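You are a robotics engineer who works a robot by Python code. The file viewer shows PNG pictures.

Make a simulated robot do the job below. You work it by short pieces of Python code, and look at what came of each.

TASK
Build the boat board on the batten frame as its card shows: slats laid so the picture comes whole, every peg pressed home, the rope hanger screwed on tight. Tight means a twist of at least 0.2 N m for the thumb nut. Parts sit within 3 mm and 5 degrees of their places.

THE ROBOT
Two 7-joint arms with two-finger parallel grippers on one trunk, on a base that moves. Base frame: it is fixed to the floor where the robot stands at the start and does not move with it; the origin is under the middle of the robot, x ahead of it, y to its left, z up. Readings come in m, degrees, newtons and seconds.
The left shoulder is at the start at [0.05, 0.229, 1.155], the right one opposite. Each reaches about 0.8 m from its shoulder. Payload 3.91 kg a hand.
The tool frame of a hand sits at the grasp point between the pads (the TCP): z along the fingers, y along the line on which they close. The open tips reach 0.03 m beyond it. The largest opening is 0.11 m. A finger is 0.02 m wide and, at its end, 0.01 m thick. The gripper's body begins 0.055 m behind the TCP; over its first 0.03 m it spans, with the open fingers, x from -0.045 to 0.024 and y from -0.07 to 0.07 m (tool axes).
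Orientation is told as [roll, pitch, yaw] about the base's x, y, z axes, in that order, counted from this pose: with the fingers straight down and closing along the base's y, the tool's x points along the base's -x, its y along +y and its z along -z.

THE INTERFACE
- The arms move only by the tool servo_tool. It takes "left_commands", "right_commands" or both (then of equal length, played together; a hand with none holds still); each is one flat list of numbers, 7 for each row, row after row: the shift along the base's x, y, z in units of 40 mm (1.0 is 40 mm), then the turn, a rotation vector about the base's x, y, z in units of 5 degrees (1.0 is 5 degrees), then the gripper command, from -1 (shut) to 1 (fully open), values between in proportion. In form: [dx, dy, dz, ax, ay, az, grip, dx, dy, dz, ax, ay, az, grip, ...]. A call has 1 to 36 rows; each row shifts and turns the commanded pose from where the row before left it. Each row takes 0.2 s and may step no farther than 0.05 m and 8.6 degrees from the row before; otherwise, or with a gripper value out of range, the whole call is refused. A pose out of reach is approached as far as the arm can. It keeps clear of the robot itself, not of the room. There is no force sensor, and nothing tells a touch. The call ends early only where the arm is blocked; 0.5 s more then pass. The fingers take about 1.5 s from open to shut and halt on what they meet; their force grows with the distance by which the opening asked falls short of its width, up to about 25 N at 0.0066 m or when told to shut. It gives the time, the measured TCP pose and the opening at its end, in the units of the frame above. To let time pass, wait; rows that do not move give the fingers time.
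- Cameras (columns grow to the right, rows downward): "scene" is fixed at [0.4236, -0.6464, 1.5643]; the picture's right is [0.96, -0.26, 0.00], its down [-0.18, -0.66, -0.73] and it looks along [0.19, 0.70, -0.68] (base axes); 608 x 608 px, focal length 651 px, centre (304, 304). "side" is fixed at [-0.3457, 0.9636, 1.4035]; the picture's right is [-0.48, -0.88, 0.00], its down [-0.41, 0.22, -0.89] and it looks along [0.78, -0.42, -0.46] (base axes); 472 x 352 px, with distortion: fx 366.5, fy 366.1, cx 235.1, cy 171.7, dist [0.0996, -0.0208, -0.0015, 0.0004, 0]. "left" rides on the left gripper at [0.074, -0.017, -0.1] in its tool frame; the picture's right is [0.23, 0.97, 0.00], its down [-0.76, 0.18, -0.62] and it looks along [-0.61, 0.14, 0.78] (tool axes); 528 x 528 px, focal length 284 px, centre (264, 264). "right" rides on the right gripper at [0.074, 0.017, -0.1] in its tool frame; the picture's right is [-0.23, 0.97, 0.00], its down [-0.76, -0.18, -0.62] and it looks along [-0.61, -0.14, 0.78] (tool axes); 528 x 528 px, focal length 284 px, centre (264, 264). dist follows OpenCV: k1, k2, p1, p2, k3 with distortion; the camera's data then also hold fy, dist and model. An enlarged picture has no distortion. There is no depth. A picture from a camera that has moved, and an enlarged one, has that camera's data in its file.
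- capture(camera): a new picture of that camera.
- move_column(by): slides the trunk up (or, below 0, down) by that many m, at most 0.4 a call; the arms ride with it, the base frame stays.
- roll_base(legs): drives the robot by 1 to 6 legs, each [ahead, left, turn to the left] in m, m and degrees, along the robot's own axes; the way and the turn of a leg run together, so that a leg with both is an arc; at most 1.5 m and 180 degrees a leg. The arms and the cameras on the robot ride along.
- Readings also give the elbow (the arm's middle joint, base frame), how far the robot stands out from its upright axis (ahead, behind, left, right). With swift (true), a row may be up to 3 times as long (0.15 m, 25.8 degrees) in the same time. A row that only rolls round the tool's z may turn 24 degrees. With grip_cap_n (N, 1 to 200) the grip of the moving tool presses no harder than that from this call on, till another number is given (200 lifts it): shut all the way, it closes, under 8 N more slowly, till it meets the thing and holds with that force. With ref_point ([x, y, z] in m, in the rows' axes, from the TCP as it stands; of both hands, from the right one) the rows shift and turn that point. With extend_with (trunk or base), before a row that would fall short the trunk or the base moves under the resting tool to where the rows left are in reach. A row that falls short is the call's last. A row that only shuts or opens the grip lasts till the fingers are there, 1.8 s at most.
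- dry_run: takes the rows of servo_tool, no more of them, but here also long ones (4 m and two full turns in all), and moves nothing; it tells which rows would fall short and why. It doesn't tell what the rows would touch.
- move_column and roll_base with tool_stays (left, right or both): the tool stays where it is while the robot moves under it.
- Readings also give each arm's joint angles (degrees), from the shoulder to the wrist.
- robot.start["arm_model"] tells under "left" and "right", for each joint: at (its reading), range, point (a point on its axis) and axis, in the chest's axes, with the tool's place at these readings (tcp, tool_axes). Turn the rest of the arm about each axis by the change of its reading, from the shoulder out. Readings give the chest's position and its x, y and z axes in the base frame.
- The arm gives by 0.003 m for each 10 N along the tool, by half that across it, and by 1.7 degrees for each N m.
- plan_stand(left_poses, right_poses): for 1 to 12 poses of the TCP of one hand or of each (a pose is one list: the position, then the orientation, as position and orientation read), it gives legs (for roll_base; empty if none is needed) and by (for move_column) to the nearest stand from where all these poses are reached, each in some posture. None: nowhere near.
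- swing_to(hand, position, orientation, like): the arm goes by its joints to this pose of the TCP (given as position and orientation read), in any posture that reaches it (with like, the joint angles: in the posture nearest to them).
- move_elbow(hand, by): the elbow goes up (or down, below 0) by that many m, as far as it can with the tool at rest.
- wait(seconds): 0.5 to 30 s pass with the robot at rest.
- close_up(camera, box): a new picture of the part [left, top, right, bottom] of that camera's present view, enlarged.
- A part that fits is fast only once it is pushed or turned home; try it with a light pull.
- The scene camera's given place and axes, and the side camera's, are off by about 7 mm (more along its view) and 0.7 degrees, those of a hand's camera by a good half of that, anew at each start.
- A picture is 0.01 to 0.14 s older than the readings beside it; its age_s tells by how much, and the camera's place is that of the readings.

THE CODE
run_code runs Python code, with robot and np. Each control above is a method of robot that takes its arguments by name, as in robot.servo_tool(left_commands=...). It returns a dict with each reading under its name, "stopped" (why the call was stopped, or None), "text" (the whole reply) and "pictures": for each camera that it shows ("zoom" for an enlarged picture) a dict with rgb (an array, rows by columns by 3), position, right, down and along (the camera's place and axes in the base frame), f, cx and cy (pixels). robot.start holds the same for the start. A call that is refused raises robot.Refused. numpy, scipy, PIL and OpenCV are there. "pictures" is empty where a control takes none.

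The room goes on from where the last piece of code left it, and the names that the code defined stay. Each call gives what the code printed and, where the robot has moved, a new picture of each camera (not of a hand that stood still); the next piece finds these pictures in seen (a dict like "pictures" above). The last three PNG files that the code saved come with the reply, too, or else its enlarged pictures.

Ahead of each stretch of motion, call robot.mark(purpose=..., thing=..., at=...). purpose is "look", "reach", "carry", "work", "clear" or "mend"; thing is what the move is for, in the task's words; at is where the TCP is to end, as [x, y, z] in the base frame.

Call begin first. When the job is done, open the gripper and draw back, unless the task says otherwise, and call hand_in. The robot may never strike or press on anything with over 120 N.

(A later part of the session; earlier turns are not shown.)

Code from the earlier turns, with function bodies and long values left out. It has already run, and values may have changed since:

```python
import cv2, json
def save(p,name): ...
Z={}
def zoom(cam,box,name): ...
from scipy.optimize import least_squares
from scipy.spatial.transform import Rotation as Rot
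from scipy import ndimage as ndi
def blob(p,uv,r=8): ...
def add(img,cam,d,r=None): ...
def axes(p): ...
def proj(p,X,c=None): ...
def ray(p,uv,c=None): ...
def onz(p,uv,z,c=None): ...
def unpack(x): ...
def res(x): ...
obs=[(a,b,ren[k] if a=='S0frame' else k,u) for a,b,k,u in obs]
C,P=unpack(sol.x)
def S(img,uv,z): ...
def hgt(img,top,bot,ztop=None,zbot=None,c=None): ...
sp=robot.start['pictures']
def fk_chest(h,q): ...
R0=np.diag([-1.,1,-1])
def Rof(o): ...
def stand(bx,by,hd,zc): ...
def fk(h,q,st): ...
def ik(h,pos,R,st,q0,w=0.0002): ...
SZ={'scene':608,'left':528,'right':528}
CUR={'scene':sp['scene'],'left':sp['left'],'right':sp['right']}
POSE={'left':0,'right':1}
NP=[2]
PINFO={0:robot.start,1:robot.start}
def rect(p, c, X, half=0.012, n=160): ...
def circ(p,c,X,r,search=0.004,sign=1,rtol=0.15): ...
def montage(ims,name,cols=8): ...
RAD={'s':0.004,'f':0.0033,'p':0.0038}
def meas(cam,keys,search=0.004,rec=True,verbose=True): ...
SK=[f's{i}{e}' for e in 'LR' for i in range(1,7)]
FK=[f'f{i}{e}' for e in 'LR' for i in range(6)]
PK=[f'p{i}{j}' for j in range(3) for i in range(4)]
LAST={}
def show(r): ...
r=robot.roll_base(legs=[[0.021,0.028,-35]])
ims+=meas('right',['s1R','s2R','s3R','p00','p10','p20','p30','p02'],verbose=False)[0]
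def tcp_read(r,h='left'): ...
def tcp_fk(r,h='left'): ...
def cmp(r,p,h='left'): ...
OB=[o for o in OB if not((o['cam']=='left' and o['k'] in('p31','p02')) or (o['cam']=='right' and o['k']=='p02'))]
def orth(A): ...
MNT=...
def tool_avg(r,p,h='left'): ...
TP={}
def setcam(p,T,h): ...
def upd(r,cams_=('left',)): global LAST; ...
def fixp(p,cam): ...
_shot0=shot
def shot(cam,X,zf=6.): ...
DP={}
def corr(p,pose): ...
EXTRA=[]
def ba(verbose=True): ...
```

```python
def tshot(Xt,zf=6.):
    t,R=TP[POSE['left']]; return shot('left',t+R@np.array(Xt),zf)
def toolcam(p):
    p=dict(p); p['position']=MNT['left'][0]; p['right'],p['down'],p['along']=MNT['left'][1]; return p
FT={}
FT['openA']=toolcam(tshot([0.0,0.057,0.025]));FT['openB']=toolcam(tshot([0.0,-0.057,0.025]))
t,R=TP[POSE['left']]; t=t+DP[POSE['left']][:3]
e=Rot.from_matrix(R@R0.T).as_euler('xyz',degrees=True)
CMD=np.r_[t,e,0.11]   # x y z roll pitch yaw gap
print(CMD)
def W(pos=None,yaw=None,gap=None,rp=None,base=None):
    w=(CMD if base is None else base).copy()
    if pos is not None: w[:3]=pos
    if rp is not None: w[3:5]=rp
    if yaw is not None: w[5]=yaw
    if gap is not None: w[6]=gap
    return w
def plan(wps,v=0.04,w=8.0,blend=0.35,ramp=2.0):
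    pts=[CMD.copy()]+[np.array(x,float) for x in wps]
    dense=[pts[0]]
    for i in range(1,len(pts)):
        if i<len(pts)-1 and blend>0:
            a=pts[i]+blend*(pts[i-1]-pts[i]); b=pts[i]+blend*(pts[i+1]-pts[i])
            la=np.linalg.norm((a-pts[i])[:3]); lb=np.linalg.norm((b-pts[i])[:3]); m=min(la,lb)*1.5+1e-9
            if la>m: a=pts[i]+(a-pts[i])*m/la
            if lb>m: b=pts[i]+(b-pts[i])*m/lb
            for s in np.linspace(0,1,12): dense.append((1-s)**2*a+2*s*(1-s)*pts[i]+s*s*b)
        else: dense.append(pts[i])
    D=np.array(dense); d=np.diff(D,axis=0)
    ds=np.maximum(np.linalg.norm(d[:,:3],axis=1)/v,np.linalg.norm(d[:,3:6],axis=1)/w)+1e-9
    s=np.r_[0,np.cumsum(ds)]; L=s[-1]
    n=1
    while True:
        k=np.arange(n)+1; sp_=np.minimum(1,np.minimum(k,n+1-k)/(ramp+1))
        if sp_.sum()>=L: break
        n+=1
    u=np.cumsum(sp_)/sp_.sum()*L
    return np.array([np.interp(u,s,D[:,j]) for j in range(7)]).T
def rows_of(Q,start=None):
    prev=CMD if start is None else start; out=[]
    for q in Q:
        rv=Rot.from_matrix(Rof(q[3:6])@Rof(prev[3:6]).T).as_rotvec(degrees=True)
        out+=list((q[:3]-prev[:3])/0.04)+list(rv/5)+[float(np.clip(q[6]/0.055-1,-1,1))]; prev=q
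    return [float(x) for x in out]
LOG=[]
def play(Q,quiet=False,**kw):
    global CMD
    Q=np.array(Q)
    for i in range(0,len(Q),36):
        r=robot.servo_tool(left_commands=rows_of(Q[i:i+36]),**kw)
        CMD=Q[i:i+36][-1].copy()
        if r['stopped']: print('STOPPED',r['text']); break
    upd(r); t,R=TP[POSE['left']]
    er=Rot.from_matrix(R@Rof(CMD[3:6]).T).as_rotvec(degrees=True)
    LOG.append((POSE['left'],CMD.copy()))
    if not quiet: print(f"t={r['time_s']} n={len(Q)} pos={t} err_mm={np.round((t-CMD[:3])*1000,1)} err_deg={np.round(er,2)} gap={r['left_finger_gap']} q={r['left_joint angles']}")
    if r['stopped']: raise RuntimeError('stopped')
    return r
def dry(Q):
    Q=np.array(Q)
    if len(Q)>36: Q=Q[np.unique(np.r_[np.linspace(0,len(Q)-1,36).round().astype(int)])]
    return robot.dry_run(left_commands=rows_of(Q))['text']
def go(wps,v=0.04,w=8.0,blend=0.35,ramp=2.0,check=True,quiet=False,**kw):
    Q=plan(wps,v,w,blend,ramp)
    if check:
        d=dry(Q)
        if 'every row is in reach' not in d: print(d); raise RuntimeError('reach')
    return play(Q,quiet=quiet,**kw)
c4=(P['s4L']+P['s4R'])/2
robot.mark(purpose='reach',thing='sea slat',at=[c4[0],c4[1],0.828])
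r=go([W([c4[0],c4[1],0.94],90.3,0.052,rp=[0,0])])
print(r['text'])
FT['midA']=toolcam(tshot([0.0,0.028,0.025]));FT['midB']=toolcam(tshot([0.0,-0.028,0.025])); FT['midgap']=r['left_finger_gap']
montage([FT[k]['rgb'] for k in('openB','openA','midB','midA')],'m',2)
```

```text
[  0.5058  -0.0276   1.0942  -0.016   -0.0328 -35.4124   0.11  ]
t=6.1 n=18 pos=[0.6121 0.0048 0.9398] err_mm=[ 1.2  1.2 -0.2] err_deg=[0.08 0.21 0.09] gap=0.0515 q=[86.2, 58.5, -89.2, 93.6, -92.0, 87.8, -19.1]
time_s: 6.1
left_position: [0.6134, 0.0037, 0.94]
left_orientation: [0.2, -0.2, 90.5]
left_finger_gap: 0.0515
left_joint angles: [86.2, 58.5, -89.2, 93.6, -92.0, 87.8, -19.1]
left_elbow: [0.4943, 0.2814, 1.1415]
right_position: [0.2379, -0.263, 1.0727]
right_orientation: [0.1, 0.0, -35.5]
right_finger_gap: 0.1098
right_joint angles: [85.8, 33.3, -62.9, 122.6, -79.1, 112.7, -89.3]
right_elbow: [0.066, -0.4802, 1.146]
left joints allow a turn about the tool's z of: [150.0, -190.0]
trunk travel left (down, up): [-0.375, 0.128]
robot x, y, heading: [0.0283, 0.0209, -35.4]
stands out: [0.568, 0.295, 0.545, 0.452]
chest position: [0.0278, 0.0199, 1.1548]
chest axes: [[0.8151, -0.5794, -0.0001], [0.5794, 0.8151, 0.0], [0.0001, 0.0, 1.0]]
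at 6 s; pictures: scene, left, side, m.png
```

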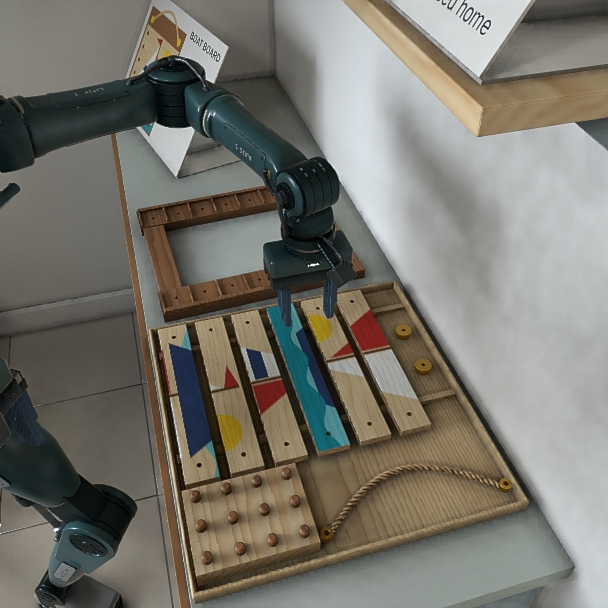

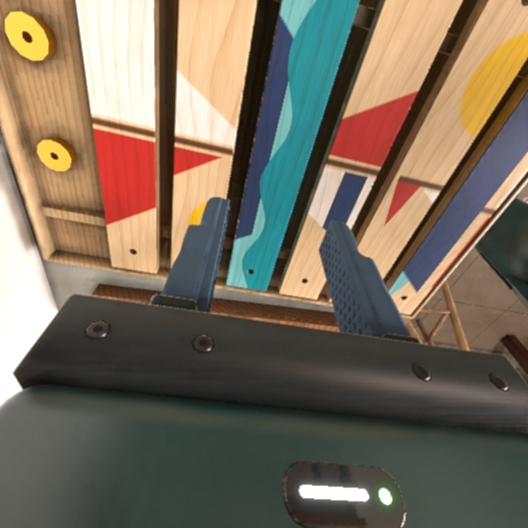

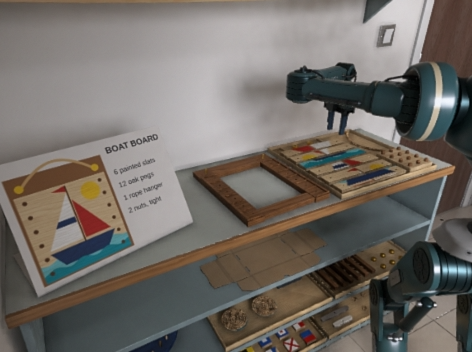

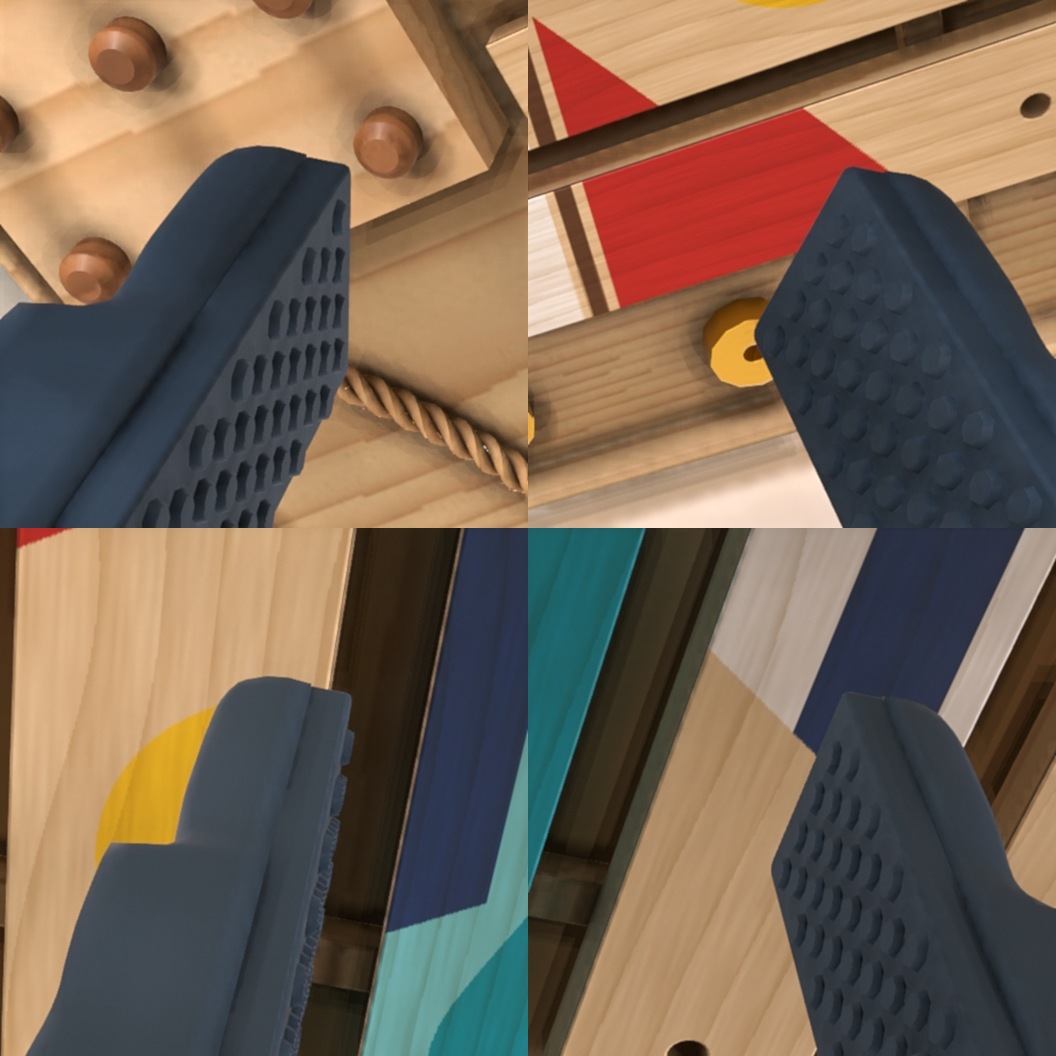

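```python
RAD['n']=0.003
P['n1']=np.array([0.797,0.047,0.794]);P['n2']=np.array([0.797,-0.034,0.794])
ims=meas('left',['s1L','s3L','s4L','s6L'],search=0.006)[0]
ims+=meas('left',['n1','n2'],search=0.007)[0]+meas('scene',['n1','n2'],search=0.007)[0]
montage(ims,'m')
fobs=[('openB',(349,168),1,-1,0.1102),('openA',(320,168),1,1,0.1102),('midB',(351,166),1,-1,0.0515),('midA',(318,165),1,1,0.0515),('openA',(226,333),-1,1,0.1102),('midA',(243,344),-1,1,0.0515)]
def fres(c,abc):
    a,b,z=abc
    return np.concatenate([(proj(FT[k],[sx*a,sy*(g/2+b),z],c)-np.array(uv)-.5)/3 for k,uv,sx,sy,g in fobs])
s=least_squares(lambda x:np.r_[fres(np.r_[x[:3],C['left'][3:]],[x[3],x[4],0.0297])],np.r_[C['left'][:3],0.0095,0.0007],x_scale=.001)
print(s.x*1000,s.fun*3)
```

```text
left s1L [0.4301 0.1348 0.8019] [4.6 5.9] 7.2 0.089
left s3L [0.5457 0.1302 0.8019] [-3.   0.7] 6.9 0.044
left s4L [0.6071 0.1249 0.8019] [-3.  -4.9] 7.5 0.083
left s6L [0.7319 0.1307 0.8019] [-1.6  0.3] 7.5 0.049
left n1 [0.8021 0.0518 0.794 ] [5.1 4.8] 5.3 0.127
left n2 [ 0.8017 -0.0391  0.794 ] [ 4.7 -5.1] -0.0 0.271
scene n1 [0.7962 0.048  0.794 ] [-0.8  1. ] 6.3 0.489
scene n2 [ 0.7966 -0.0326  0.794 ] [-0.4  1.4] 6.4 0.507
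[-6.607  -1.1908 -1.8138  9.5881  1.0895] [ 0.8334 -4.49   -0.3536  2.789   0.0029  0.4902 -0.0216  1.9159 -0.9244  2.8928  0.3175 -3.118 ]
at 6 s; pictures: m.png
```

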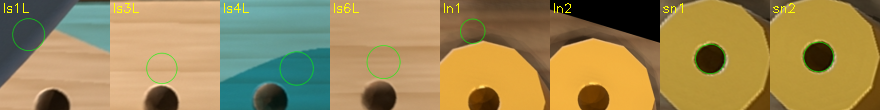

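```python
OB=[o for o in OB if not(o['cam']=='left' and o['pose']==POSE['left'])]
ims=meas('left',['s1L','s3L','s4L','s6L'],search=0.013)[0]
ims+=meas('left',['n1','n2'],search=0.014)[0]
montage(ims,'m')
ba()
print(fres(C['left'],[0.0096,0.001,0.0297])*3)
EXTRA[:]=[lambda c:fres(c,[0.0096,0.001,0.0297])/1.5]
ba()
print(fres(C['left'],[0.0096,0.001,0.0297])*3)
for k in SK+FK+['p00','p32','n1','n2']: print(k,P[k])
```

```text
left s1L [0.4136 0.1295 0.8019] [-11.9   0.6] 7.7 0.381
left s3L [0.5379 0.1303 0.8019] [-10.8   0.8] 7.4 0.385
left s4L [0.6    0.1305 0.8019] [-10.2   0.8] 7.0 0.306
left s6L [0.7239 0.1316 0.8019] [-9.6  1.2] 7.3 0.373
left n1 [0.7868 0.0494 0.794 ] [-10.2   2.4] 6.5 0.454
left n2 [ 0.7874 -0.0315  0.794 ] [-9.6  2.5] 6.6 0.46
scene [-3.3484 -2.8663  5.9703] [-0.2644 -0.4637 -0.5769] sd [1.06 1.48 1.66]
left [-6.1224 -1.1113 -1.4032] [ 0.0045  0.2924 -0.4439] sd [0.38 1.21 1.45]
right [ 3.8104 -1.3461 -1.3292] [0.2439 0.0692 0.1675] sd [0.61 1.28 1.48]
z {'f': np.float64(0.8005), 'n': np.float64(0.7968), 'p': np.float64(0.8254), 's': np.float64(0.8062)} [1.9  1.93 1.89 1.89] xy sd [0.61 0.63] rms mm 0.03977278394433571
  pose 1 [-0.15  0.04  0.07] [-0.   -0.01  0.02]
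  pose 2 [ 0.08 -0.02 -0.15] [ 0.01 -0.01  0.02]
  pose 3 [ 0.12 -0.05 -0.07] [-0.01  0.01 -0.02]
  pose 4 [ 0.08  0.05 -0.05] [ 0.   -0.01 -0.07]
[-2.263  -4.314  -0.1725 -1.038  -2.0823 -0.4479 -1.5651 -1.1381 -0.4605  0.2787 -0.6596 -5.0255]
scene [-3.3836 -2.8009  5.7456] [-0.2617 -0.4665 -0.5763] sd [1.02 0.76 1.15]
left [-6.2186 -1.2838 -1.4431] [ 0.0137  0.2901 -0.4456] sd [0.23 0.24 0.44]
right [ 3.7002 -1.4421 -1.319 ] [0.2504 0.0724 0.1642] sd [0.57 0.65 0.62]
z {'f': np.float64(0.8004), 'n': np.float64(0.7967), 'p': np.float64(0.8253), 's': np.float64(0.8061)} [0.6  0.69 0.58 0.58] xy sd [0.56 0.6 ] rms mm 0.04017540276473588
  pose 1 [-0.16  0.05  0.07] [ 0.   -0.01  0.02]
  pose 2 [ 0.14 -0.05 -0.14] [ 0.01 -0.01  0.02]
  pose 3 [ 0.12 -0.07 -0.07] [-0.02  0.01 -0.02]
  pose 4 [ 0.01  0.05 -0.06] [ 0.   -0.   -0.07]
[-1.0002 -2.3272  0.6599  0.639  -0.9343  1.4527 -0.6226  0.6151  0.3266  1.779   0.2266 -3.4584]
s1L [0.4223 0.1254 0.8061]
s2L [0.4833 0.1255 0.8061]
s3L [0.5444 0.1256 0.8061]
s4L [0.6053 0.1256 0.8061]
s5L [0.6664 0.1258 0.8061]
s6L [0.7274 0.1259 0.8061]
s1R [ 0.4226 -0.1245  0.8061]
s2R [ 0.4836 -0.1244  0.8061]
s3R [ 0.5447 -0.1243  0.8061]
s4R [ 0.6056 -0.1242  0.8061]
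s5R [ 0.6667 -0.1242  0.8061]
s6R [ 0.7278 -0.1241  0.8061]
f0L [0.4283 0.4755 0.8004]
f1L [0.4783 0.4778 0.8004]
f2L [0.5282 0.4801 0.8004]
f3L [0.5782 0.4824 0.8004]
f4L [0.6281 0.4847 0.8004]
f5L [0.6781 0.4871 0.8004]
f0R [0.44   0.226  0.8004]
f1R [0.4899 0.2283 0.8004]
f2R [0.5398 0.2306 0.8004]
f3R [0.5898 0.2329 0.8004]
f4R [0.6398 0.2352 0.8004]
f5R [0.6897 0.2375 0.8004]
p00 [ 0.4098 -0.1776  0.8253]
p32 [ 0.53   -0.2614  0.8253]
n1 [0.7899 0.0455 0.7967]
n2 [ 0.79   -0.0345  0.7967]
at 6 s; pictures: m.png
```

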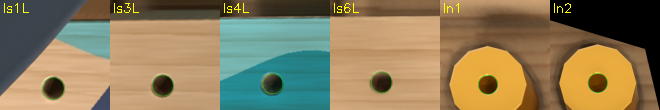

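```python
cs=C['scene']; zs=P['s1L'][2]; zf=P['f0L'][2]
print('slat thick',hgt('slatend',(93,387),(98,415),ztop=zs)[1],hgt('slatend',(365,319),(368,347),ztop=zs)[1],'width',S('slatend',(365,319),zs)-S('slatend',(563,270),zs))
def mid(k): return (P[k+'L']+P[k+'R'])/2
def ang(k):
    d=P[k+'L']-P[k+'R']; return np.degrees(np.arctan2(d[1],d[0]))
print([ (mid(f's{i}'),round(ang(f's{i}'),2)) for i in range(1,7)]); print([(mid(f'f{i}'),round(ang(f'f{i}'),2)) for i in range(6)])
c4=mid('s4')
robot.mark(purpose='reach',thing='sea slat',at=[c4[0],c4[1],0.8295])
r=go([W([c4[0]-0.001,c4[1]-0.001,0.843],ang('s4'),0.052)],v=0.03)
def handview(z,half=0.06,n=600,cen=None,marks=()):
    t,R=TP[POSE['left']]; X=np.r_[t[:2],z] if cen is None else np.r_[cen[:2],z]
    p=shot('left',X,2.2); im=rect(p,C['left'],X,half,n)
    for m in marks:
        cv2.drawMarker(im,(int(round((n-1)/2-(m[1]-X[1])/(2*half/n))),int(round((n-1)/2-(m[0]-X[0])/(2*half/n)))),(0,255,0),cv2.MARKER_CROSS,12,1)
    return im
t,R=TP[POSE['left']]
mk=[t+R@np.array([sx*0.01,sy*(0.026+d),0]) for sx in(-1,1) for sy in(-1,1) for d in (0,0.01)]
montage([handview(zs,marks=mk)],'m')
```

```text
slat thick -0.011237571452367994 -0.011243507362441523 width [-0.0455 -0.      0.    ]
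[(array([0.4225, 0.0004, 0.8061]), np.float64(90.07)), (array([0.4835, 0.0005, 0.8061]), np.float64(90.07)), (array([0.5445, 0.0006, 0.8061]), np.float64(90.07)), (array([0.6055, 0.0007, 0.8061]), np.float64(90.07)), (array([0.6666, 0.0008, 0.8061]), np.float64(90.09)), (array([0.7276, 0.0009, 0.8061]), np.float64(90.11))]
[(array([0.4341, 0.3507, 0.8004]), np.float64(92.67)), (array([0.4841, 0.353 , 0.8004]), np.float64(92.66)), (array([0.534 , 0.3554, 0.8004]), np.float64(92.66)), (array([0.584 , 0.3576, 0.8004]), np.float64(92.66)), (array([0.6339, 0.36  , 0.8004]), np.float64(92.67)), (array([0.6839, 0.3623, 0.8004]), np.float64(92.67))]
t=7.8 n=6 pos=[0.6053 0.0021 0.8434] err_mm=[0.8 2.4 0.4] err_deg=[0.05 0.13 0.09] gap=0.0515 q=[76.0, 55.9, -92.3, 90.7, -98.1, 76.4, -18.5]
at 8 s; pictures: scene, left, side, m.png
```

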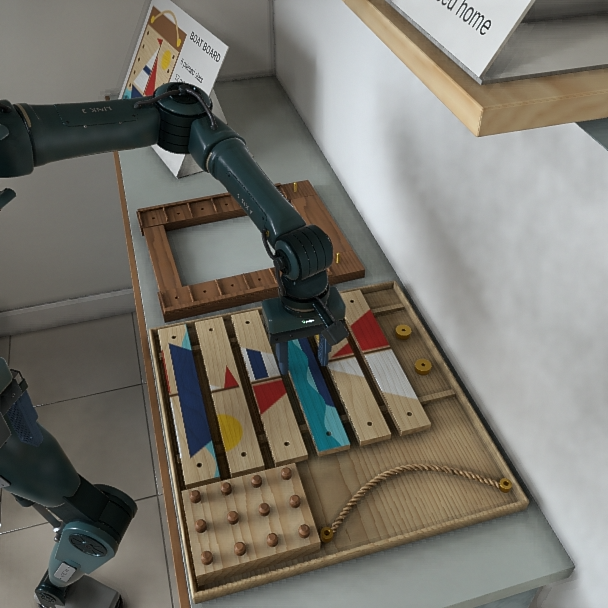

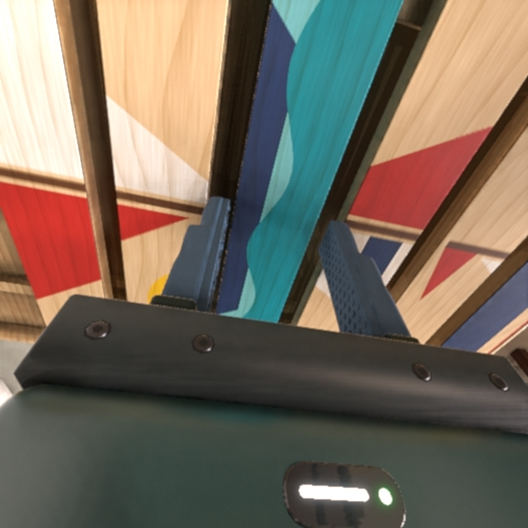

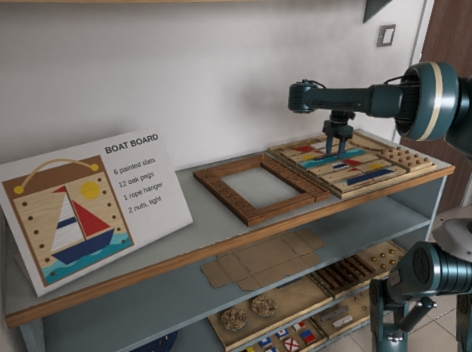

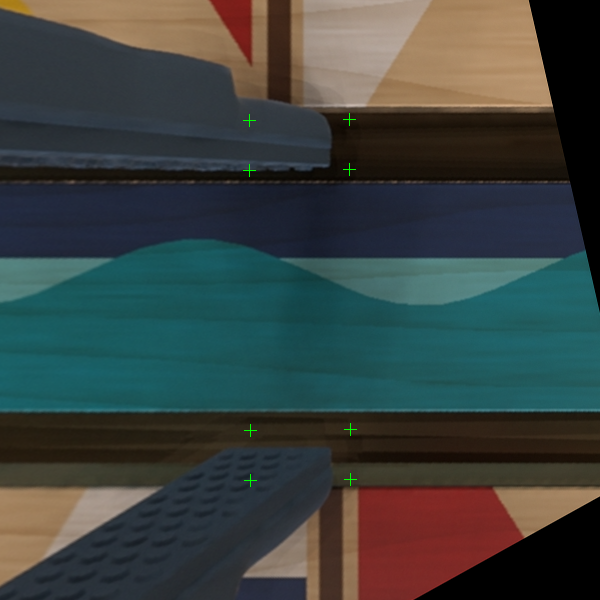

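```python
r=go([W(CMD[:3]+[0.0003,-0.0012,-0.014])],v=0.01,ramp=1)
r=play([W(gap=0.0)])
print(r['left_position'],r['left_finger_gap'])
montage([handview(zs)],'m')
```

```text
t=8.6 n=3 pos=[0.6058 0.     0.8298] err_mm=[1.  1.5 0.8] err_deg=[0.06 0.14 0.11] gap=0.0515 q=[74.6, 54.9, -92.6, 89.2, -98.8, 74.8, -18.7]
t=9.6 n=1 pos=[0.6058 0.     0.8298] err_mm=[1.  1.5 0.8] err_deg=[0.06 0.13 0.14] gap=0.0451 q=[74.6, 54.9, -92.6, 89.2, -98.8, 74.8, -18.6]
[0.6065, -0.0001, 0.8295] 0.0451
at 10 s; pictures: scene, left, side, m.png
```

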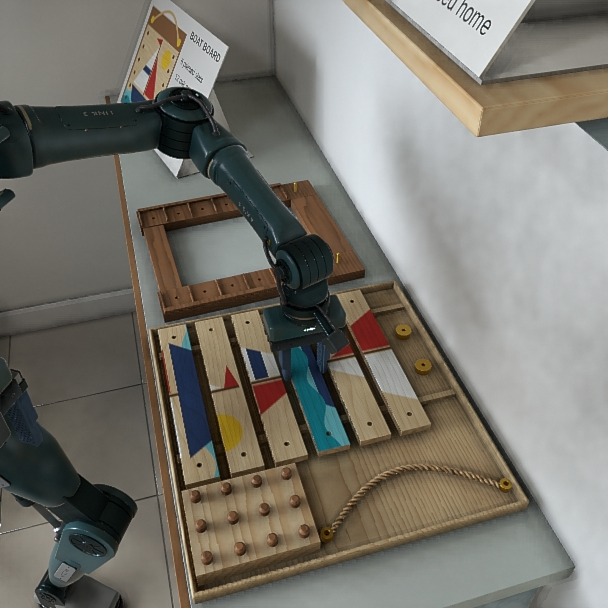

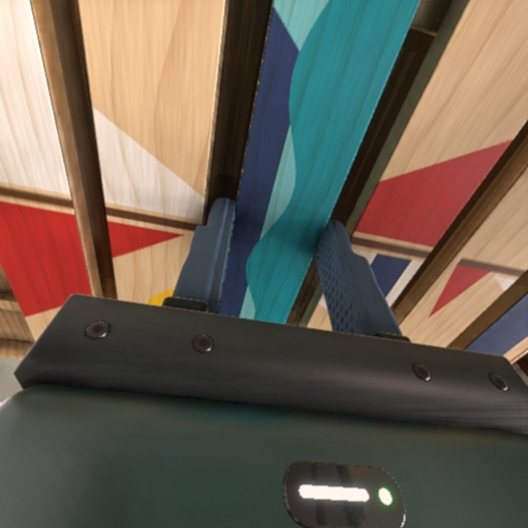

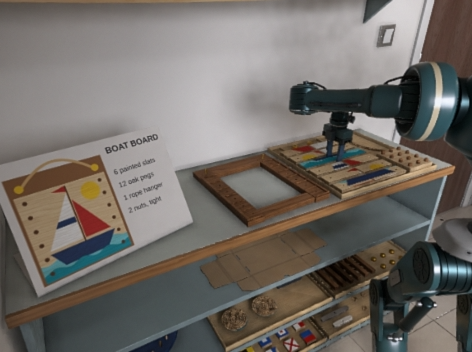

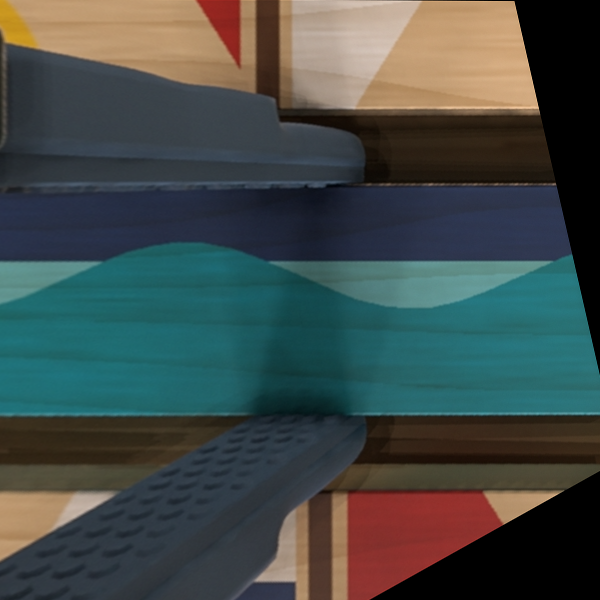

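```python
CMD[:3]+=[0.001,0.0016,0.0005]; CMD[3:6]+=[0.05,0.13,0.1]
f0=mid('f0')
robot.mark(purpose='carry',thing='sea slat',at=[f0[0],f0[1],0.835])
tgt=np.r_[f0[:2]+[0,-0.001],0.846]
r=go([W(CMD[:3]+[0,0,0.06]),W(np.r_[tgt[:2],0.89],92.66,rp=[0,0]),W(tgt,92.66,rp=[0,0])],blend=0.45)
def sview(X,half=0.04,n=400,zf=5,marks=(),cam='scene'):
    p=shot(cam,X,zf); im=rect(p,C[cam],X,half,n)
    for m in marks:
        cv2.drawMarker(im,(int(round((n-1)/2-(m[1]-X[1])/(2*half/n))),int(round((n-1)/2-(m[0]-X[0])/(2*half/n)))),(0,255,0),cv2.MARKER_CROSS,12,1)
    return im
def heldholes(slot,ztop):
    ims=[];out={}
    for e in 'LR':
        X=np.r_[P[f'f{slot}{e}'][:2],ztop]; p=shot('scene',X)
        Y,R,sc,v=circ(p,C['scene'],X,0.0038,0.005); out[e]=Y
        print(e,'off mm',np.round((Y-X)[:2]*1000,2),'dia',round(R*2000,1),'score',round(sc,2))
        ims.append(sview(X,marks=[X,Y]))
    print('span',np.linalg.norm(out['L']-out['R']))
    return ims,out
ztop=TP[POSE['left']][0][2]-(0.8298-0.8061)
ims,o=heldholes(0,ztop)
montage(ims+[handview(ztop,n=400)],'m')
```

```text
t=12.8 n=14 pos=[0.434  0.3499 0.8437] err_mm=[-0.2  0.2 -2.3] err_deg=[ 0.13  0.02 -0.01] gap=0.0451 q=[73.4, 126.4, -108.6, 126.0, -101.6, 58.5, -50.7]
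L off mm [ 4.04 -0.43] dia 6.3 score 0.09
R off mm [-0.96  1.26] dia 7.8 score 0.33
span 0.247897818451582
at 13 s; pictures: scene, left, side, m.png
```

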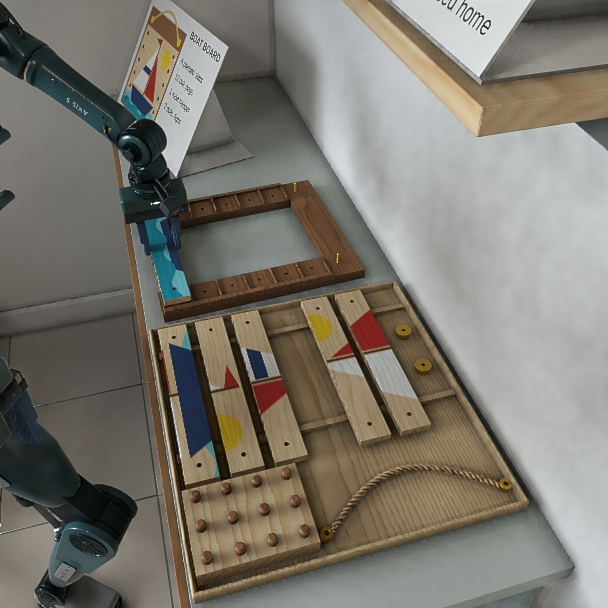

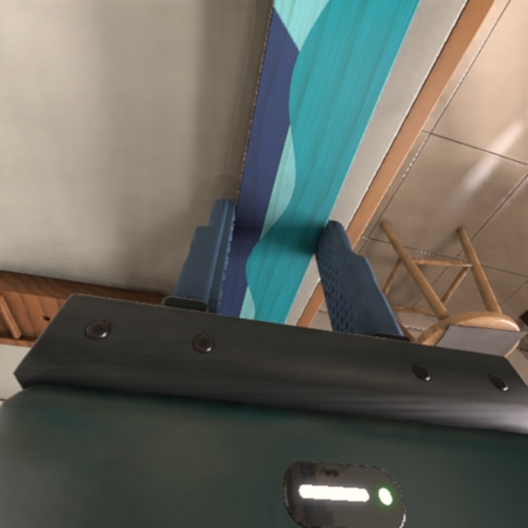

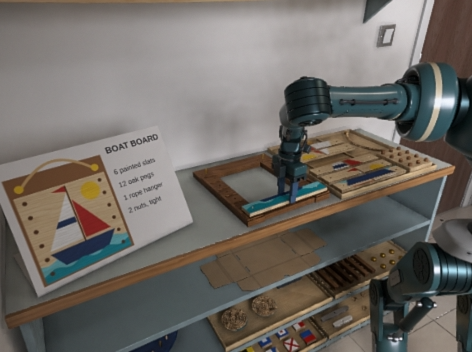

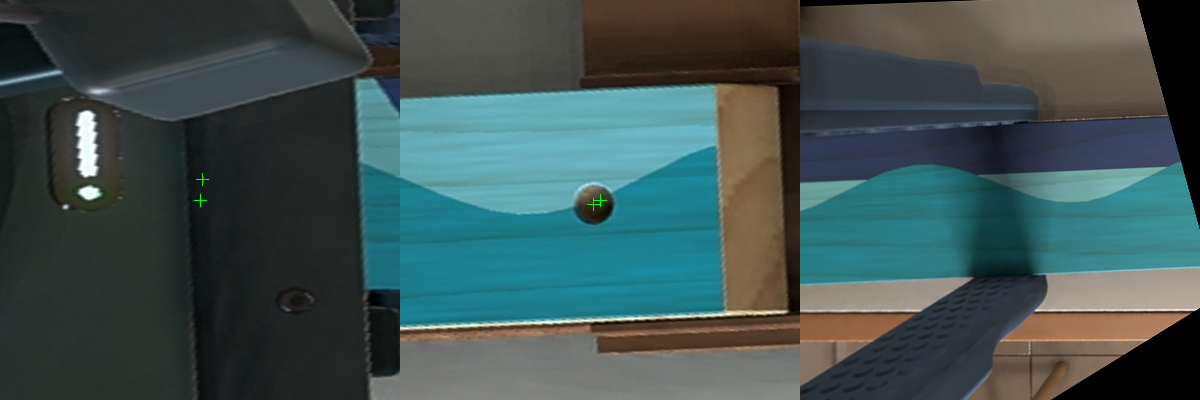

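```python
CUR['side']=sp['side']; SZ['side']=472
def shot_side(X,zf=6.):
    uv=proj(CUR['side'],X,C['side']); hw=int(np.ceil(472/zf/2)); hh=int(np.ceil(352/zf/2))
    u=int(np.clip(round(uv[0]),hw,472-hw)); v=int(np.clip(round(uv[1]),hh,352-hh))
    return robot.close_up(camera='side',box=[u-hw,v-hh,u+hw,v+hh])['pictures']['zoom']
def shot(cam,X,zf=6.):
    if cam=='side': return shot_side(X,zf)
    p=_shot0(cam,X,zf); return None if p is None else fixp(p,cam)
# first from the earlier enlarged pictures
so=[(Z[a],k,u) for a,b,k,u in obs if b=='side' and k not in('f1R','f2R','f3R')]
s=least_squares(lambda c:np.r_[np.concatenate([proj(p,P[k],c)-u for p,k,u in so])/.5,c[:3]/.005,c[3:]/.009],C['side'],x_scale=.001); C['side']=s.x; print(s.x,np.abs(s.fun).max())
ims=[];SO=[]
for k in ['f2L','f3L','f4L','f5L','f3R','f4R','f5R','s1L','s2L','s1R','s2R','s3R','s3L']:
    p=shot('side',P[k]); Y,R,sc,v=circ(p,C['side'],P[k],0.0031 if k[0]=='f' else 0.0038,0.006); ims.append(v); SO.append((p,k,proj(p,Y,C['side']),sc)); print(k,np.round((Y-P[k])*1000,1),round(R*2000,1),round(sc,2))
montage(ims,'m')
```

```text
[ 0.001  -0.004  -0.0065 -0.0093 -0.0033  0.0015] 1.2940205833532523
f2L [0.7 0.2 0. ] 5.9 0.26
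f3L [0.4 0.1 0. ] 5.8 0.26
f4L [0.4 0.  0. ] 5.9 0.25
f5L [0.3 0.  0. ] 5.9 0.24
f3R [-1.8  6.2  0. ] 4.8 0.11
f4R [ 0.4 -6.4  0. ] 5.1 0.08
f5R [0.4 0.1 0. ] 5.8 0.21
s1L [1.  0.5 0. ] 7.1 0.24
s2L [0.8 0.5 0. ] 6.9 0.24
s1R [1.1 0.7 0. ] 7.0 0.21
s2R [0.9 0.3 0. ] 6.4 0.23
s3R [0.8 0.4 0. ] 7.0 0.22
s3L [0.7 0.3 0. ] 7.0 0.25
at 13 s; pictures: m.png
```

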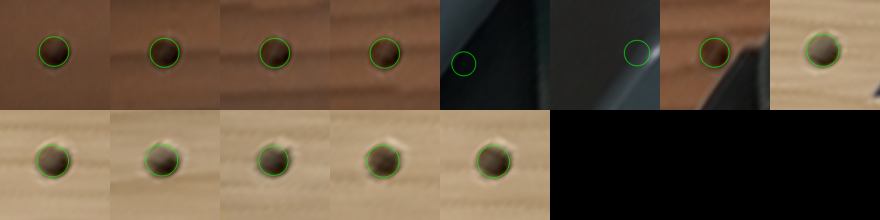

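```python
SO=[o for o in SO if o[1] not in('f3R','f4R')]
s=least_squares(lambda c:np.r_[np.concatenate([proj(p,P[k],c)-u for p,k,u,_ in SO])/.3,c[:3]/.005,c[3:]/.009],C['side'],x_scale=.001); C['side']=s.x; print(s.x,np.abs(s.fun).max())
def tri(rays):
    A=np.zeros((3,3));b=np.zeros(3)
    for o,d in rays:
        M=np.eye(3)-np.outer(d,d); A+=M; b+=M@o
    X=np.linalg.solve(A,b); return X,max(np.linalg.norm(np.cross(X-o,d)) for o,d in rays)
def held(slot,ztop,which=(('scene','R'),('side','R'),('side','L'),('scene','L'))):
    ims=[];rays={'L':[],'R':[]}
    for cam,e in which:
        X=np.r_[P[f'f{slot}{e}'][:2],ztop]; p=shot(cam,X)
        Y,R,sc,v=circ(p,C[cam],X,0.0038,0.006); ims.append(v)
        ok=sc>(0.25 if cam=='scene' else 0.15)
        print(cam,e,'off mm',np.round((Y-X)[:2]*1000,2),'dia',round(R*2000,1),'score',round(sc,2),'' if ok else 'BAD')
        if ok: rays[e].append(ray(p,proj(p,Y,C[cam]),C[cam]))
    for e in 'LR':
        if len(rays[e])>1:
            X,m=tri(rays[e]); print(' tri',e,'off',np.round((X-P[f'f{slot}{e}'])*1000,2),'miss',round(m*1000,2))
    if rays['L'] and rays['R']:
        def f(v):
            u=np.array([np.cos(v[3]),np.sin(v[3]),v[4]])*0.125
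            return np.r_[np.concatenate([np.cross(v[:3]+sg*u-o,d) for e,sg in(('L',1),('R',-1)) for o,d in rays[e]])/0.00015,v[4]/0.004]
        m=mid(f'f{slot}'); s=least_squares(f,np.r_[m[:2],ztop,np.radians(ang(f'f{slot}')),0],x_scale=.001)
        print(' fit: centre off mm',np.round((s.x[:3]-m)*1000,2),'yaw off',round(np.degrees(s.x[3])-ang(f'f{slot}'),2),'tilt',round(np.degrees(s.x[4]),2),'res',round(np.abs(s.fun).max(),1))
        return ims,np.r_[s.x[:3]-m,np.degrees(s.x[3])-ang(f'f{slot}')]
    return ims,None
ims,d=held(0,ztop); montage(ims,'m')
```

```text
[ 0.0029 -0.0044 -0.0094 -0.0089 -0.002   0.0012] 1.8825158856802144
scene R off mm [-0.96  1.26] dia 7.8 score 0.33 
side R off mm [ 0.44 -3.72] dia 5.4 score 0.19 
side L off mm [ 1.27 -2.08] dia 6.7 score 0.19 
scene L off mm [ 3.84 -0.47] dia 6.5 score 0.09 BAD
 tri R off [-1.32 -1.5  21.5 ] miss 0.5
 fit: centre off mm [-0.74 -1.34 21.12] yaw off -0.27 tilt -0.17 res 2.5
at 13 s; pictures: m.png
```

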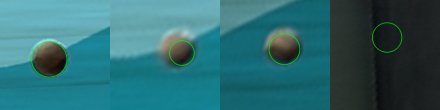

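```python
def held(slot,ztop,which=(('scene','R'),('side','R'),('side','L')),sign=0):
    ims=[];rays={'L':[],'R':[]}
    for cam,e in which:
        X=np.r_[P[f'f{slot}{e}'][:2],ztop]; p=shot(cam,X)
        Y,R,sc,v=circ(p,C[cam],X,0.0038,0.005,sign=sign,rtol=0.06); ims.append(v)
        ok=0.0033<R<0.0043 and sc>(1.0 if sign==0 else 0.15)
        print(cam,e,'off mm',np.round((Y-X)[:2]*1000,2),'dia',round(R*2000,1),'score',round(sc,2),'' if ok else 'BAD')
        if ok: rays[e].append(ray(p,proj(p,Y,C[cam]),C[cam]))
    for e in 'LR':
        if len(rays[e])>1:
            X,m=tri(rays[e]); print(' tri',e,'off',np.round((X-P[f'f{slot}{e}'])*1000,2),'miss',round(m*1000,2))
    if rays['L'] and rays['R']:
        def f(v):
            u=np.array([np.cos(v[3]),np.sin(v[3]),v[4]])*0.125
            return np.r_[np.concatenate([np.cross(v[:3]+sg*u-o,d) for e,sg in(('L',1),('R',-1)) for o,d in rays[e]])/0.00015,v[4]/0.004]
        m=mid(f'f{slot}'); s=least_squares(f,np.r_[m[:2],ztop,np.radians(ang(f'f{slot}')),0],x_scale=.001)
        print(' fit: centre off mm',np.round((s.x[:3]-m)*1000,2),'yaw off',round(np.degrees(s.x[3])-ang(f'f{slot}'),2),'tilt',round(np.degrees(s.x[4]),2),'res',round(np.abs(s.fun).max(),1))
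        return ims,np.r_[s.x[:3]-m,np.degrees(s.x[3])-ang(f'f{slot}')]
    return ims,None
ims,d=held(0,0.8213)
ims+=meas('left',['f3L'],rec=False)[0]
montage(ims,'m'); print(LAST['left_position'],tcp_fk(LAST)[0],LAST['chest position'])
```

```text
scene R off mm [-1.   -0.29] dia 7.9 score 4.57 
side R off mm [-0.75 -1.22] dia 7.1 score 2.62 
side L off mm [ 0.26 -0.84] dia 8.0 score 2.94 
 tri R off [-1.01 -0.85 21.24] miss 0.1
 fit: centre off mm [-0.58 -0.72 21.24] yaw off -0.2 tilt 0.0 res 0.5
left f3L [0.5777 0.4821 0.8004] [-0.5 -0.3] 6.1 0.353
[0.4349, 0.3493, 0.8424] [0.4341 0.3491 0.8447] [0.0276, 0.0195, 1.1531]
at 13 s; pictures: m.png
```

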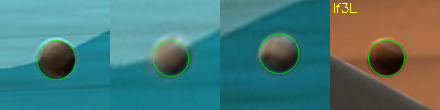

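```python
a=W(CMD[:3]+[0.0006,0.0007,-0.003],CMD[5]+0.2)
r=go([a,W(a[:3]+[0,0,-0.0072],base=a)],v=0.005,ramp=0,blend=0)
ims,d=held(0,0.8116)
montage(ims,'m')
```

```text
t=13.6 n=3 pos=[0.4351 0.3494 0.8376] err_mm=[ 0.4 -1.   1.8] err_deg=[-0.19  0.09 -0.06] gap=0.0452 q=[73.4, 125.3, -109.9, 125.0, -101.9, 57.2, -50.4]
scene R off mm [0.52 5.12] dia 7.8 score 4.38 
side R off mm [ 3.56 -1.6 ] dia 6.3 score 1.45 BAD
side L off mm [ 1.86 -1.74] dia 7.9 score 2.85 
 fit: centre off mm [-1.06  1.04 14.68] yaw off 0.72 tilt 0.0 res 0.0
at 14 s; pictures: scene, left, side, m.png
```

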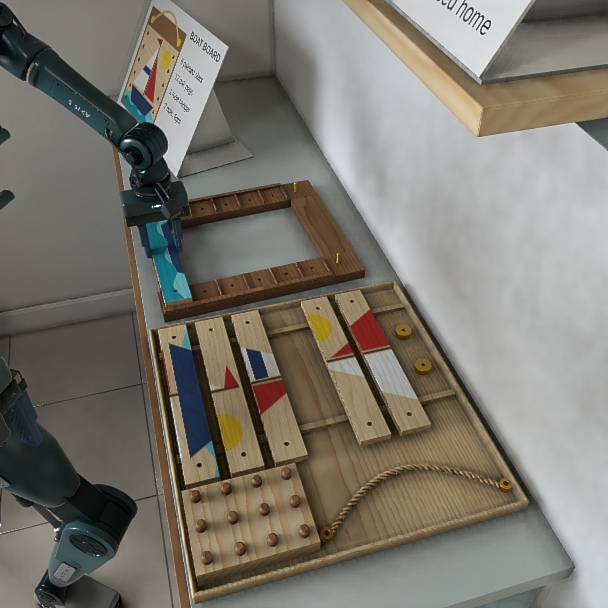

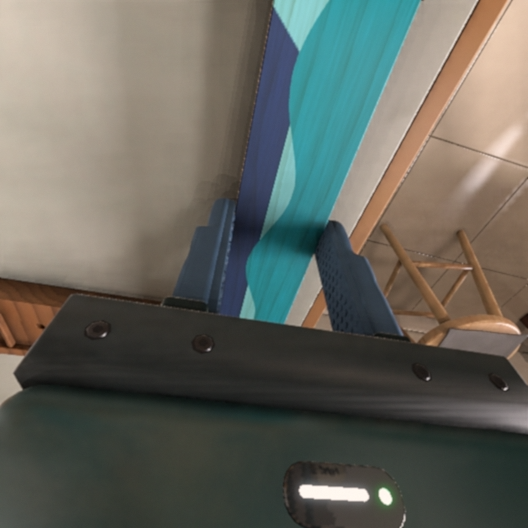

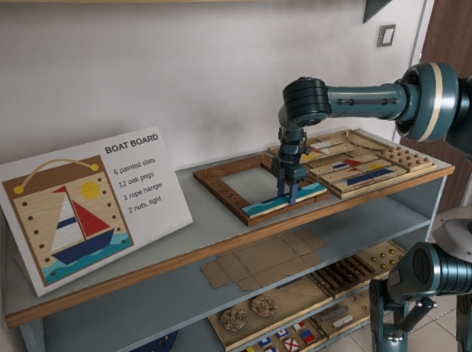

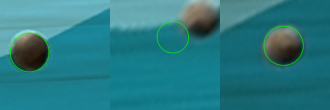

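```python
ims,d=held(0,0.8150)
pa=shot('scene',P['f0R']+[0,-0.01,0.005]); pb=shot('side',P['f0L']+[0,0.01,0.005]); pc=shot('side',P['f0R']+[0,-0.0,0.005])
save(pa,'a.png'); montage([pb['rgb'],pc['rgb']],'b',2)
Z['pa']=pa
montage([rect(Z['pocketR'],C['scene'],P['f0R']+[0,0,h],0.04,500) for h in(0,0.004)],'c',2)
```

```text
scene R off mm [0.45 1.17] dia 7.8 score 4.43 
side R off mm [ 2.66 -3.16] dia 7.3 score 2.6 
side L off mm [-2.65  1.13] dia 7.9 score 2.9 
 tri R off [ 0.44 -1.01 16.37] miss 0.06
 fit: centre off mm [ 0.27 -0.8  14.45] yaw off 0.07 tilt -0.84 res 3.7
at 14 s; pictures: a.png, b.png, c.png
```

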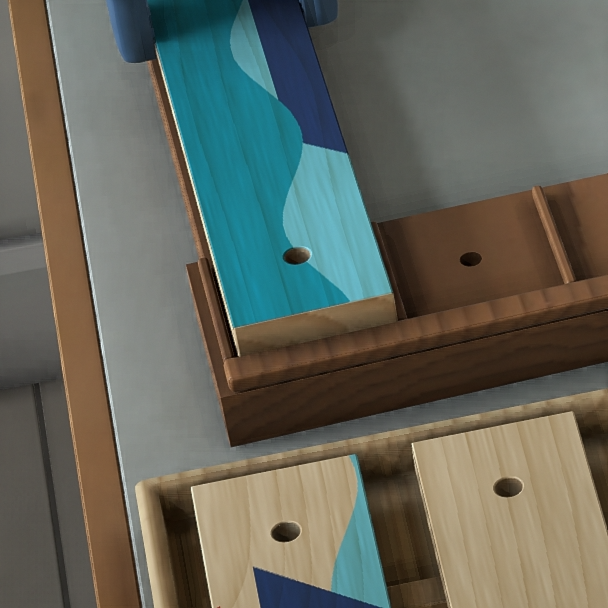

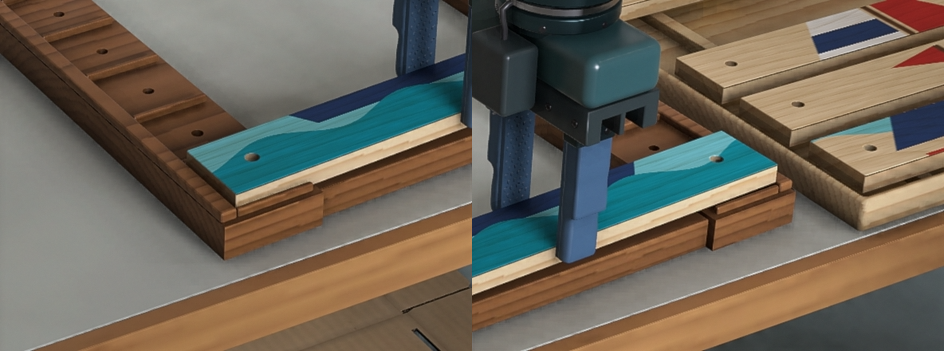

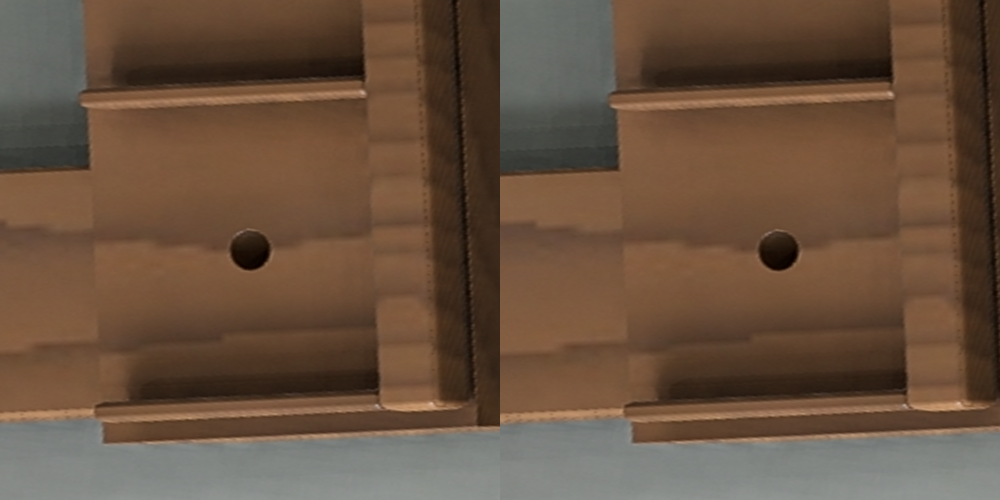

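```python
r=go([W(CMD[:3]+[-0.0003,0.0015,0.0005])],v=0.002,ramp=0,blend=0)
ims,d=held(0,0.8125)
montage(ims,'m')
```

```text
t=14.2 n=1 pos=[0.4355 0.3501 0.837 ] err_mm=[ 1.  -1.8  0.7] err_deg=[-0.03  0.1  -0.11] gap=0.0451 q=[73.3, 125.3, -109.9, 125.0, -102.1, 57.1, -50.3]
scene R off mm [0.58 3.73] dia 7.8 score 4.56 
side R off mm [ 5.35 -5.25] dia 7.4 score 2.59 
side L off mm [ 0.66 -0.65] dia 7.9 score 2.77 
 tri R off [ 0.53 -0.69 15.81] miss 0.05
 fit: centre off mm [ 0.32 -0.5  14.18] yaw off 0.09 tilt -0.72 res 3.1
at 14 s; pictures: scene, side, m.png
```

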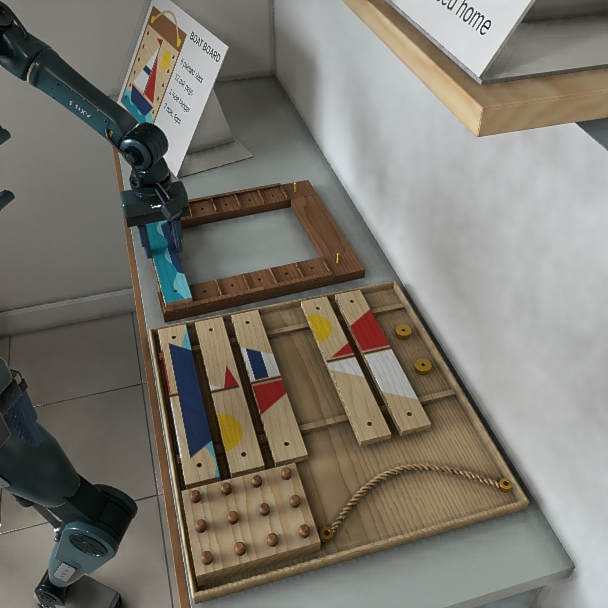

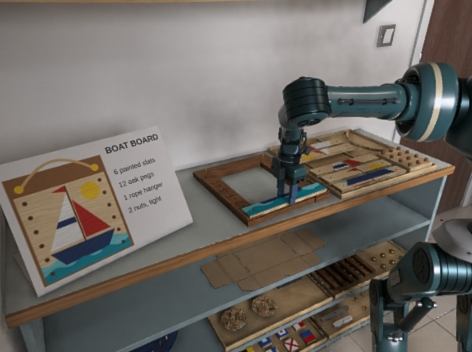

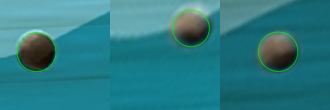

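```python
r=go([W(CMD[:3]+[-0.0006,0.001,0.0])],v=0.002,ramp=0,blend=0)
ims,d=held(0,0.8135)
montage(ims,'m')
```

```text
t=14.7 n=1 pos=[0.434  0.3505 0.8364] err_mm=[ 0.1 -2.4  0.1] err_deg=[ 0.08 -0.02 -0.3 ] gap=0.0451 q=[73.1, 125.4, -110.0, 125.1, -102.4, 56.9, -50.4]
scene R off mm [-0.09  1.89] dia 7.8 score 4.54 
side R off mm [ 1.17 -0.47] dia 7.5 score 2.7 
side L off mm [-0.87  1.44] dia 7.9 score 2.84 
 tri R off [-0.05  0.69 14.07] miss 0.01
 fit: centre off mm [-0.1   0.84 13.32] yaw off 0.02 tilt -0.33 res 1.4
at 15 s; pictures: scene, side, m.png
```

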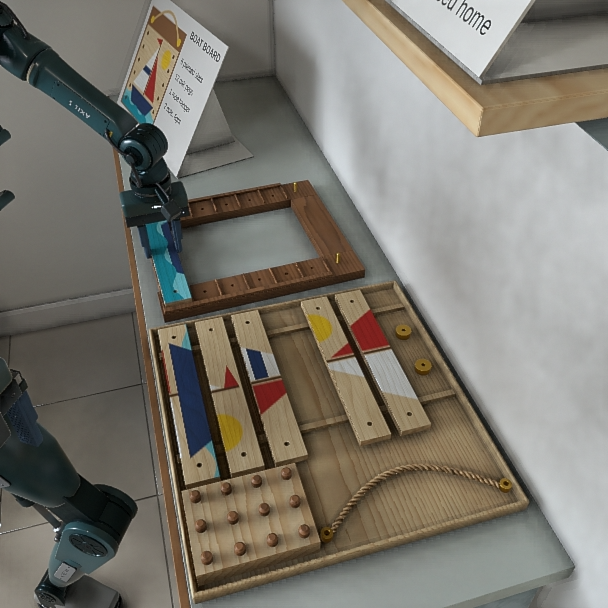

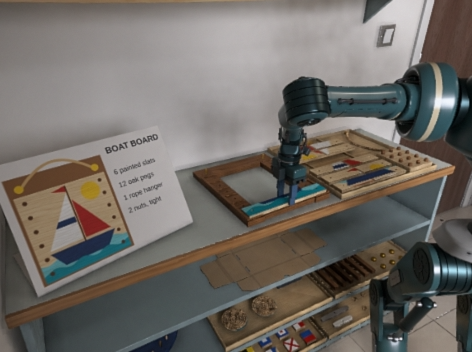

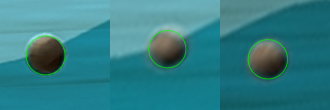

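```python
robot.mark(purpose='clear',thing='sea slat',at=[CMD[0],CMD[1],0.88])
a=W(CMD[:3]+[0,-0.0007,-0.0005])
r=play([a,W(gap=0.052,base=a)])
c=mid('s6')
robot.mark(purpose='reach',thing='lower sails slat',at=[c[0],c[1],0.8295])
r=go([W(CMD[:3]+[0,0,0.05]),W([c[0],c[1],0.885],90.1),W([c[0],c[1],0.843],90.1)],blend=0.45)
ims,d=held(0,0.8124,which=(('scene','R'),('scene','L'),('side','R'),('side','L')))
montage(ims,'a')
def slat_edges(z,guess=None,span=(0.015,0.07),width=0.046):
    # edges of the slat under/in the hand, in the tool frame (lateral offset along tool y at tool x=0, angle)
    t,R=TP[POSE['left']]; p=shot('left',t+R@np.array([0.035,0,t[2]-z]),1.9)
    xs=np.linspace(*span,24); ys=np.arange(-0.032,0.032,0.0001); h=t[2]-z
    G=np.stack([xs[:,None]+0*ys,ys+0*xs[:,None],np.full((len(xs),len(ys)),h)],-1)
    uv=proj(toolcam(p),G.reshape(-1,3),C['left']).reshape(len(xs),-1,2)-.5
    im=cv2.remap(p['rgb'],uv[...,0].astype('f'),uv[...,1].astype('f'),cv2.INTER_CUBIC).astype(float)
    g=np.linalg.norm(ndi.gaussian_filter1d(im,2,axis=1,order=1),axis=2)**.5
    best=(-1,)
    for a in np.radians(np.arange(-2,2.01,0.05)):
        pr=np.mean([np.interp(ys+a*x,ys,g[i]) for i,x in enumerate(xs)],0)
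        k=int(round(width/0.0001)); s=pr[:-k]+pr[k:]; j=s.argmax()
        if s[j]>best[0]: best=(s[j],a,ys[j]+width/2,pr,j,k)
    _,a,y0,pr,j,k=best
    e1=ys[max(0,j-8)+pr[max(0,j-8):j+9].argmax()]; e2=ys[j+k-8+pr[j+k-8:j+k+9].argmax()]
    return y0,np.degrees(a),e1,e2
print(slat_edges(zs))
t,R=TP[POSE['left']]
mk=[t+R@np.array([sx*0.01,sy*(0.026+d),0]) for sx in(-1,1) for sy in(-1,1) for d in (0,0.01)]
montage([handview(zs,marks=mk)],'m')
```

```text
t=15.3 n=2 pos=[0.4343 0.3518 0.8359] err_mm=[ 0.4 -0.4  0.1] err_deg=[ 0.19  0.01 -0.28] gap=0.0523 q=[73.1, 125.3, -110.2, 125.0, -102.6, 56.8, -50.3]
t=19.0 n=16 pos=[0.7277 0.0009 0.8436] err_mm=[0.1 0.  0.6] err_deg=[0.19 0.12 0.17] gap=0.0523 q=[76.6, 41.2, -88.9, 50.6, -93.0, 77.8, -44.7]
scene R off mm [-0.03  0.21] dia 7.8 score 4.48 
scene L off mm [0.31 0.42] dia 8.1 score 3.69 
side R off mm [-0.39  0.85] dia 7.3 score 2.51 
side L off mm [0.22 0.64] dia 7.9 score 2.89 
 tri L off [ 0.4   0.52 11.88] miss 0.01
 tri R off [ 0.04  0.47 11.71] miss 0.01
 fit: centre off mm [ 0.22  0.49 11.79] yaw off -0.07 tilt 0.03 res 0.4
(np.float64(-0.0004999999999997576), np.float64(0.10000000000000187), np.float64(-0.023499999999999757), np.float64(0.02250000000000156))
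at 19 s; pictures: scene, left, side, a.png, m.png
```

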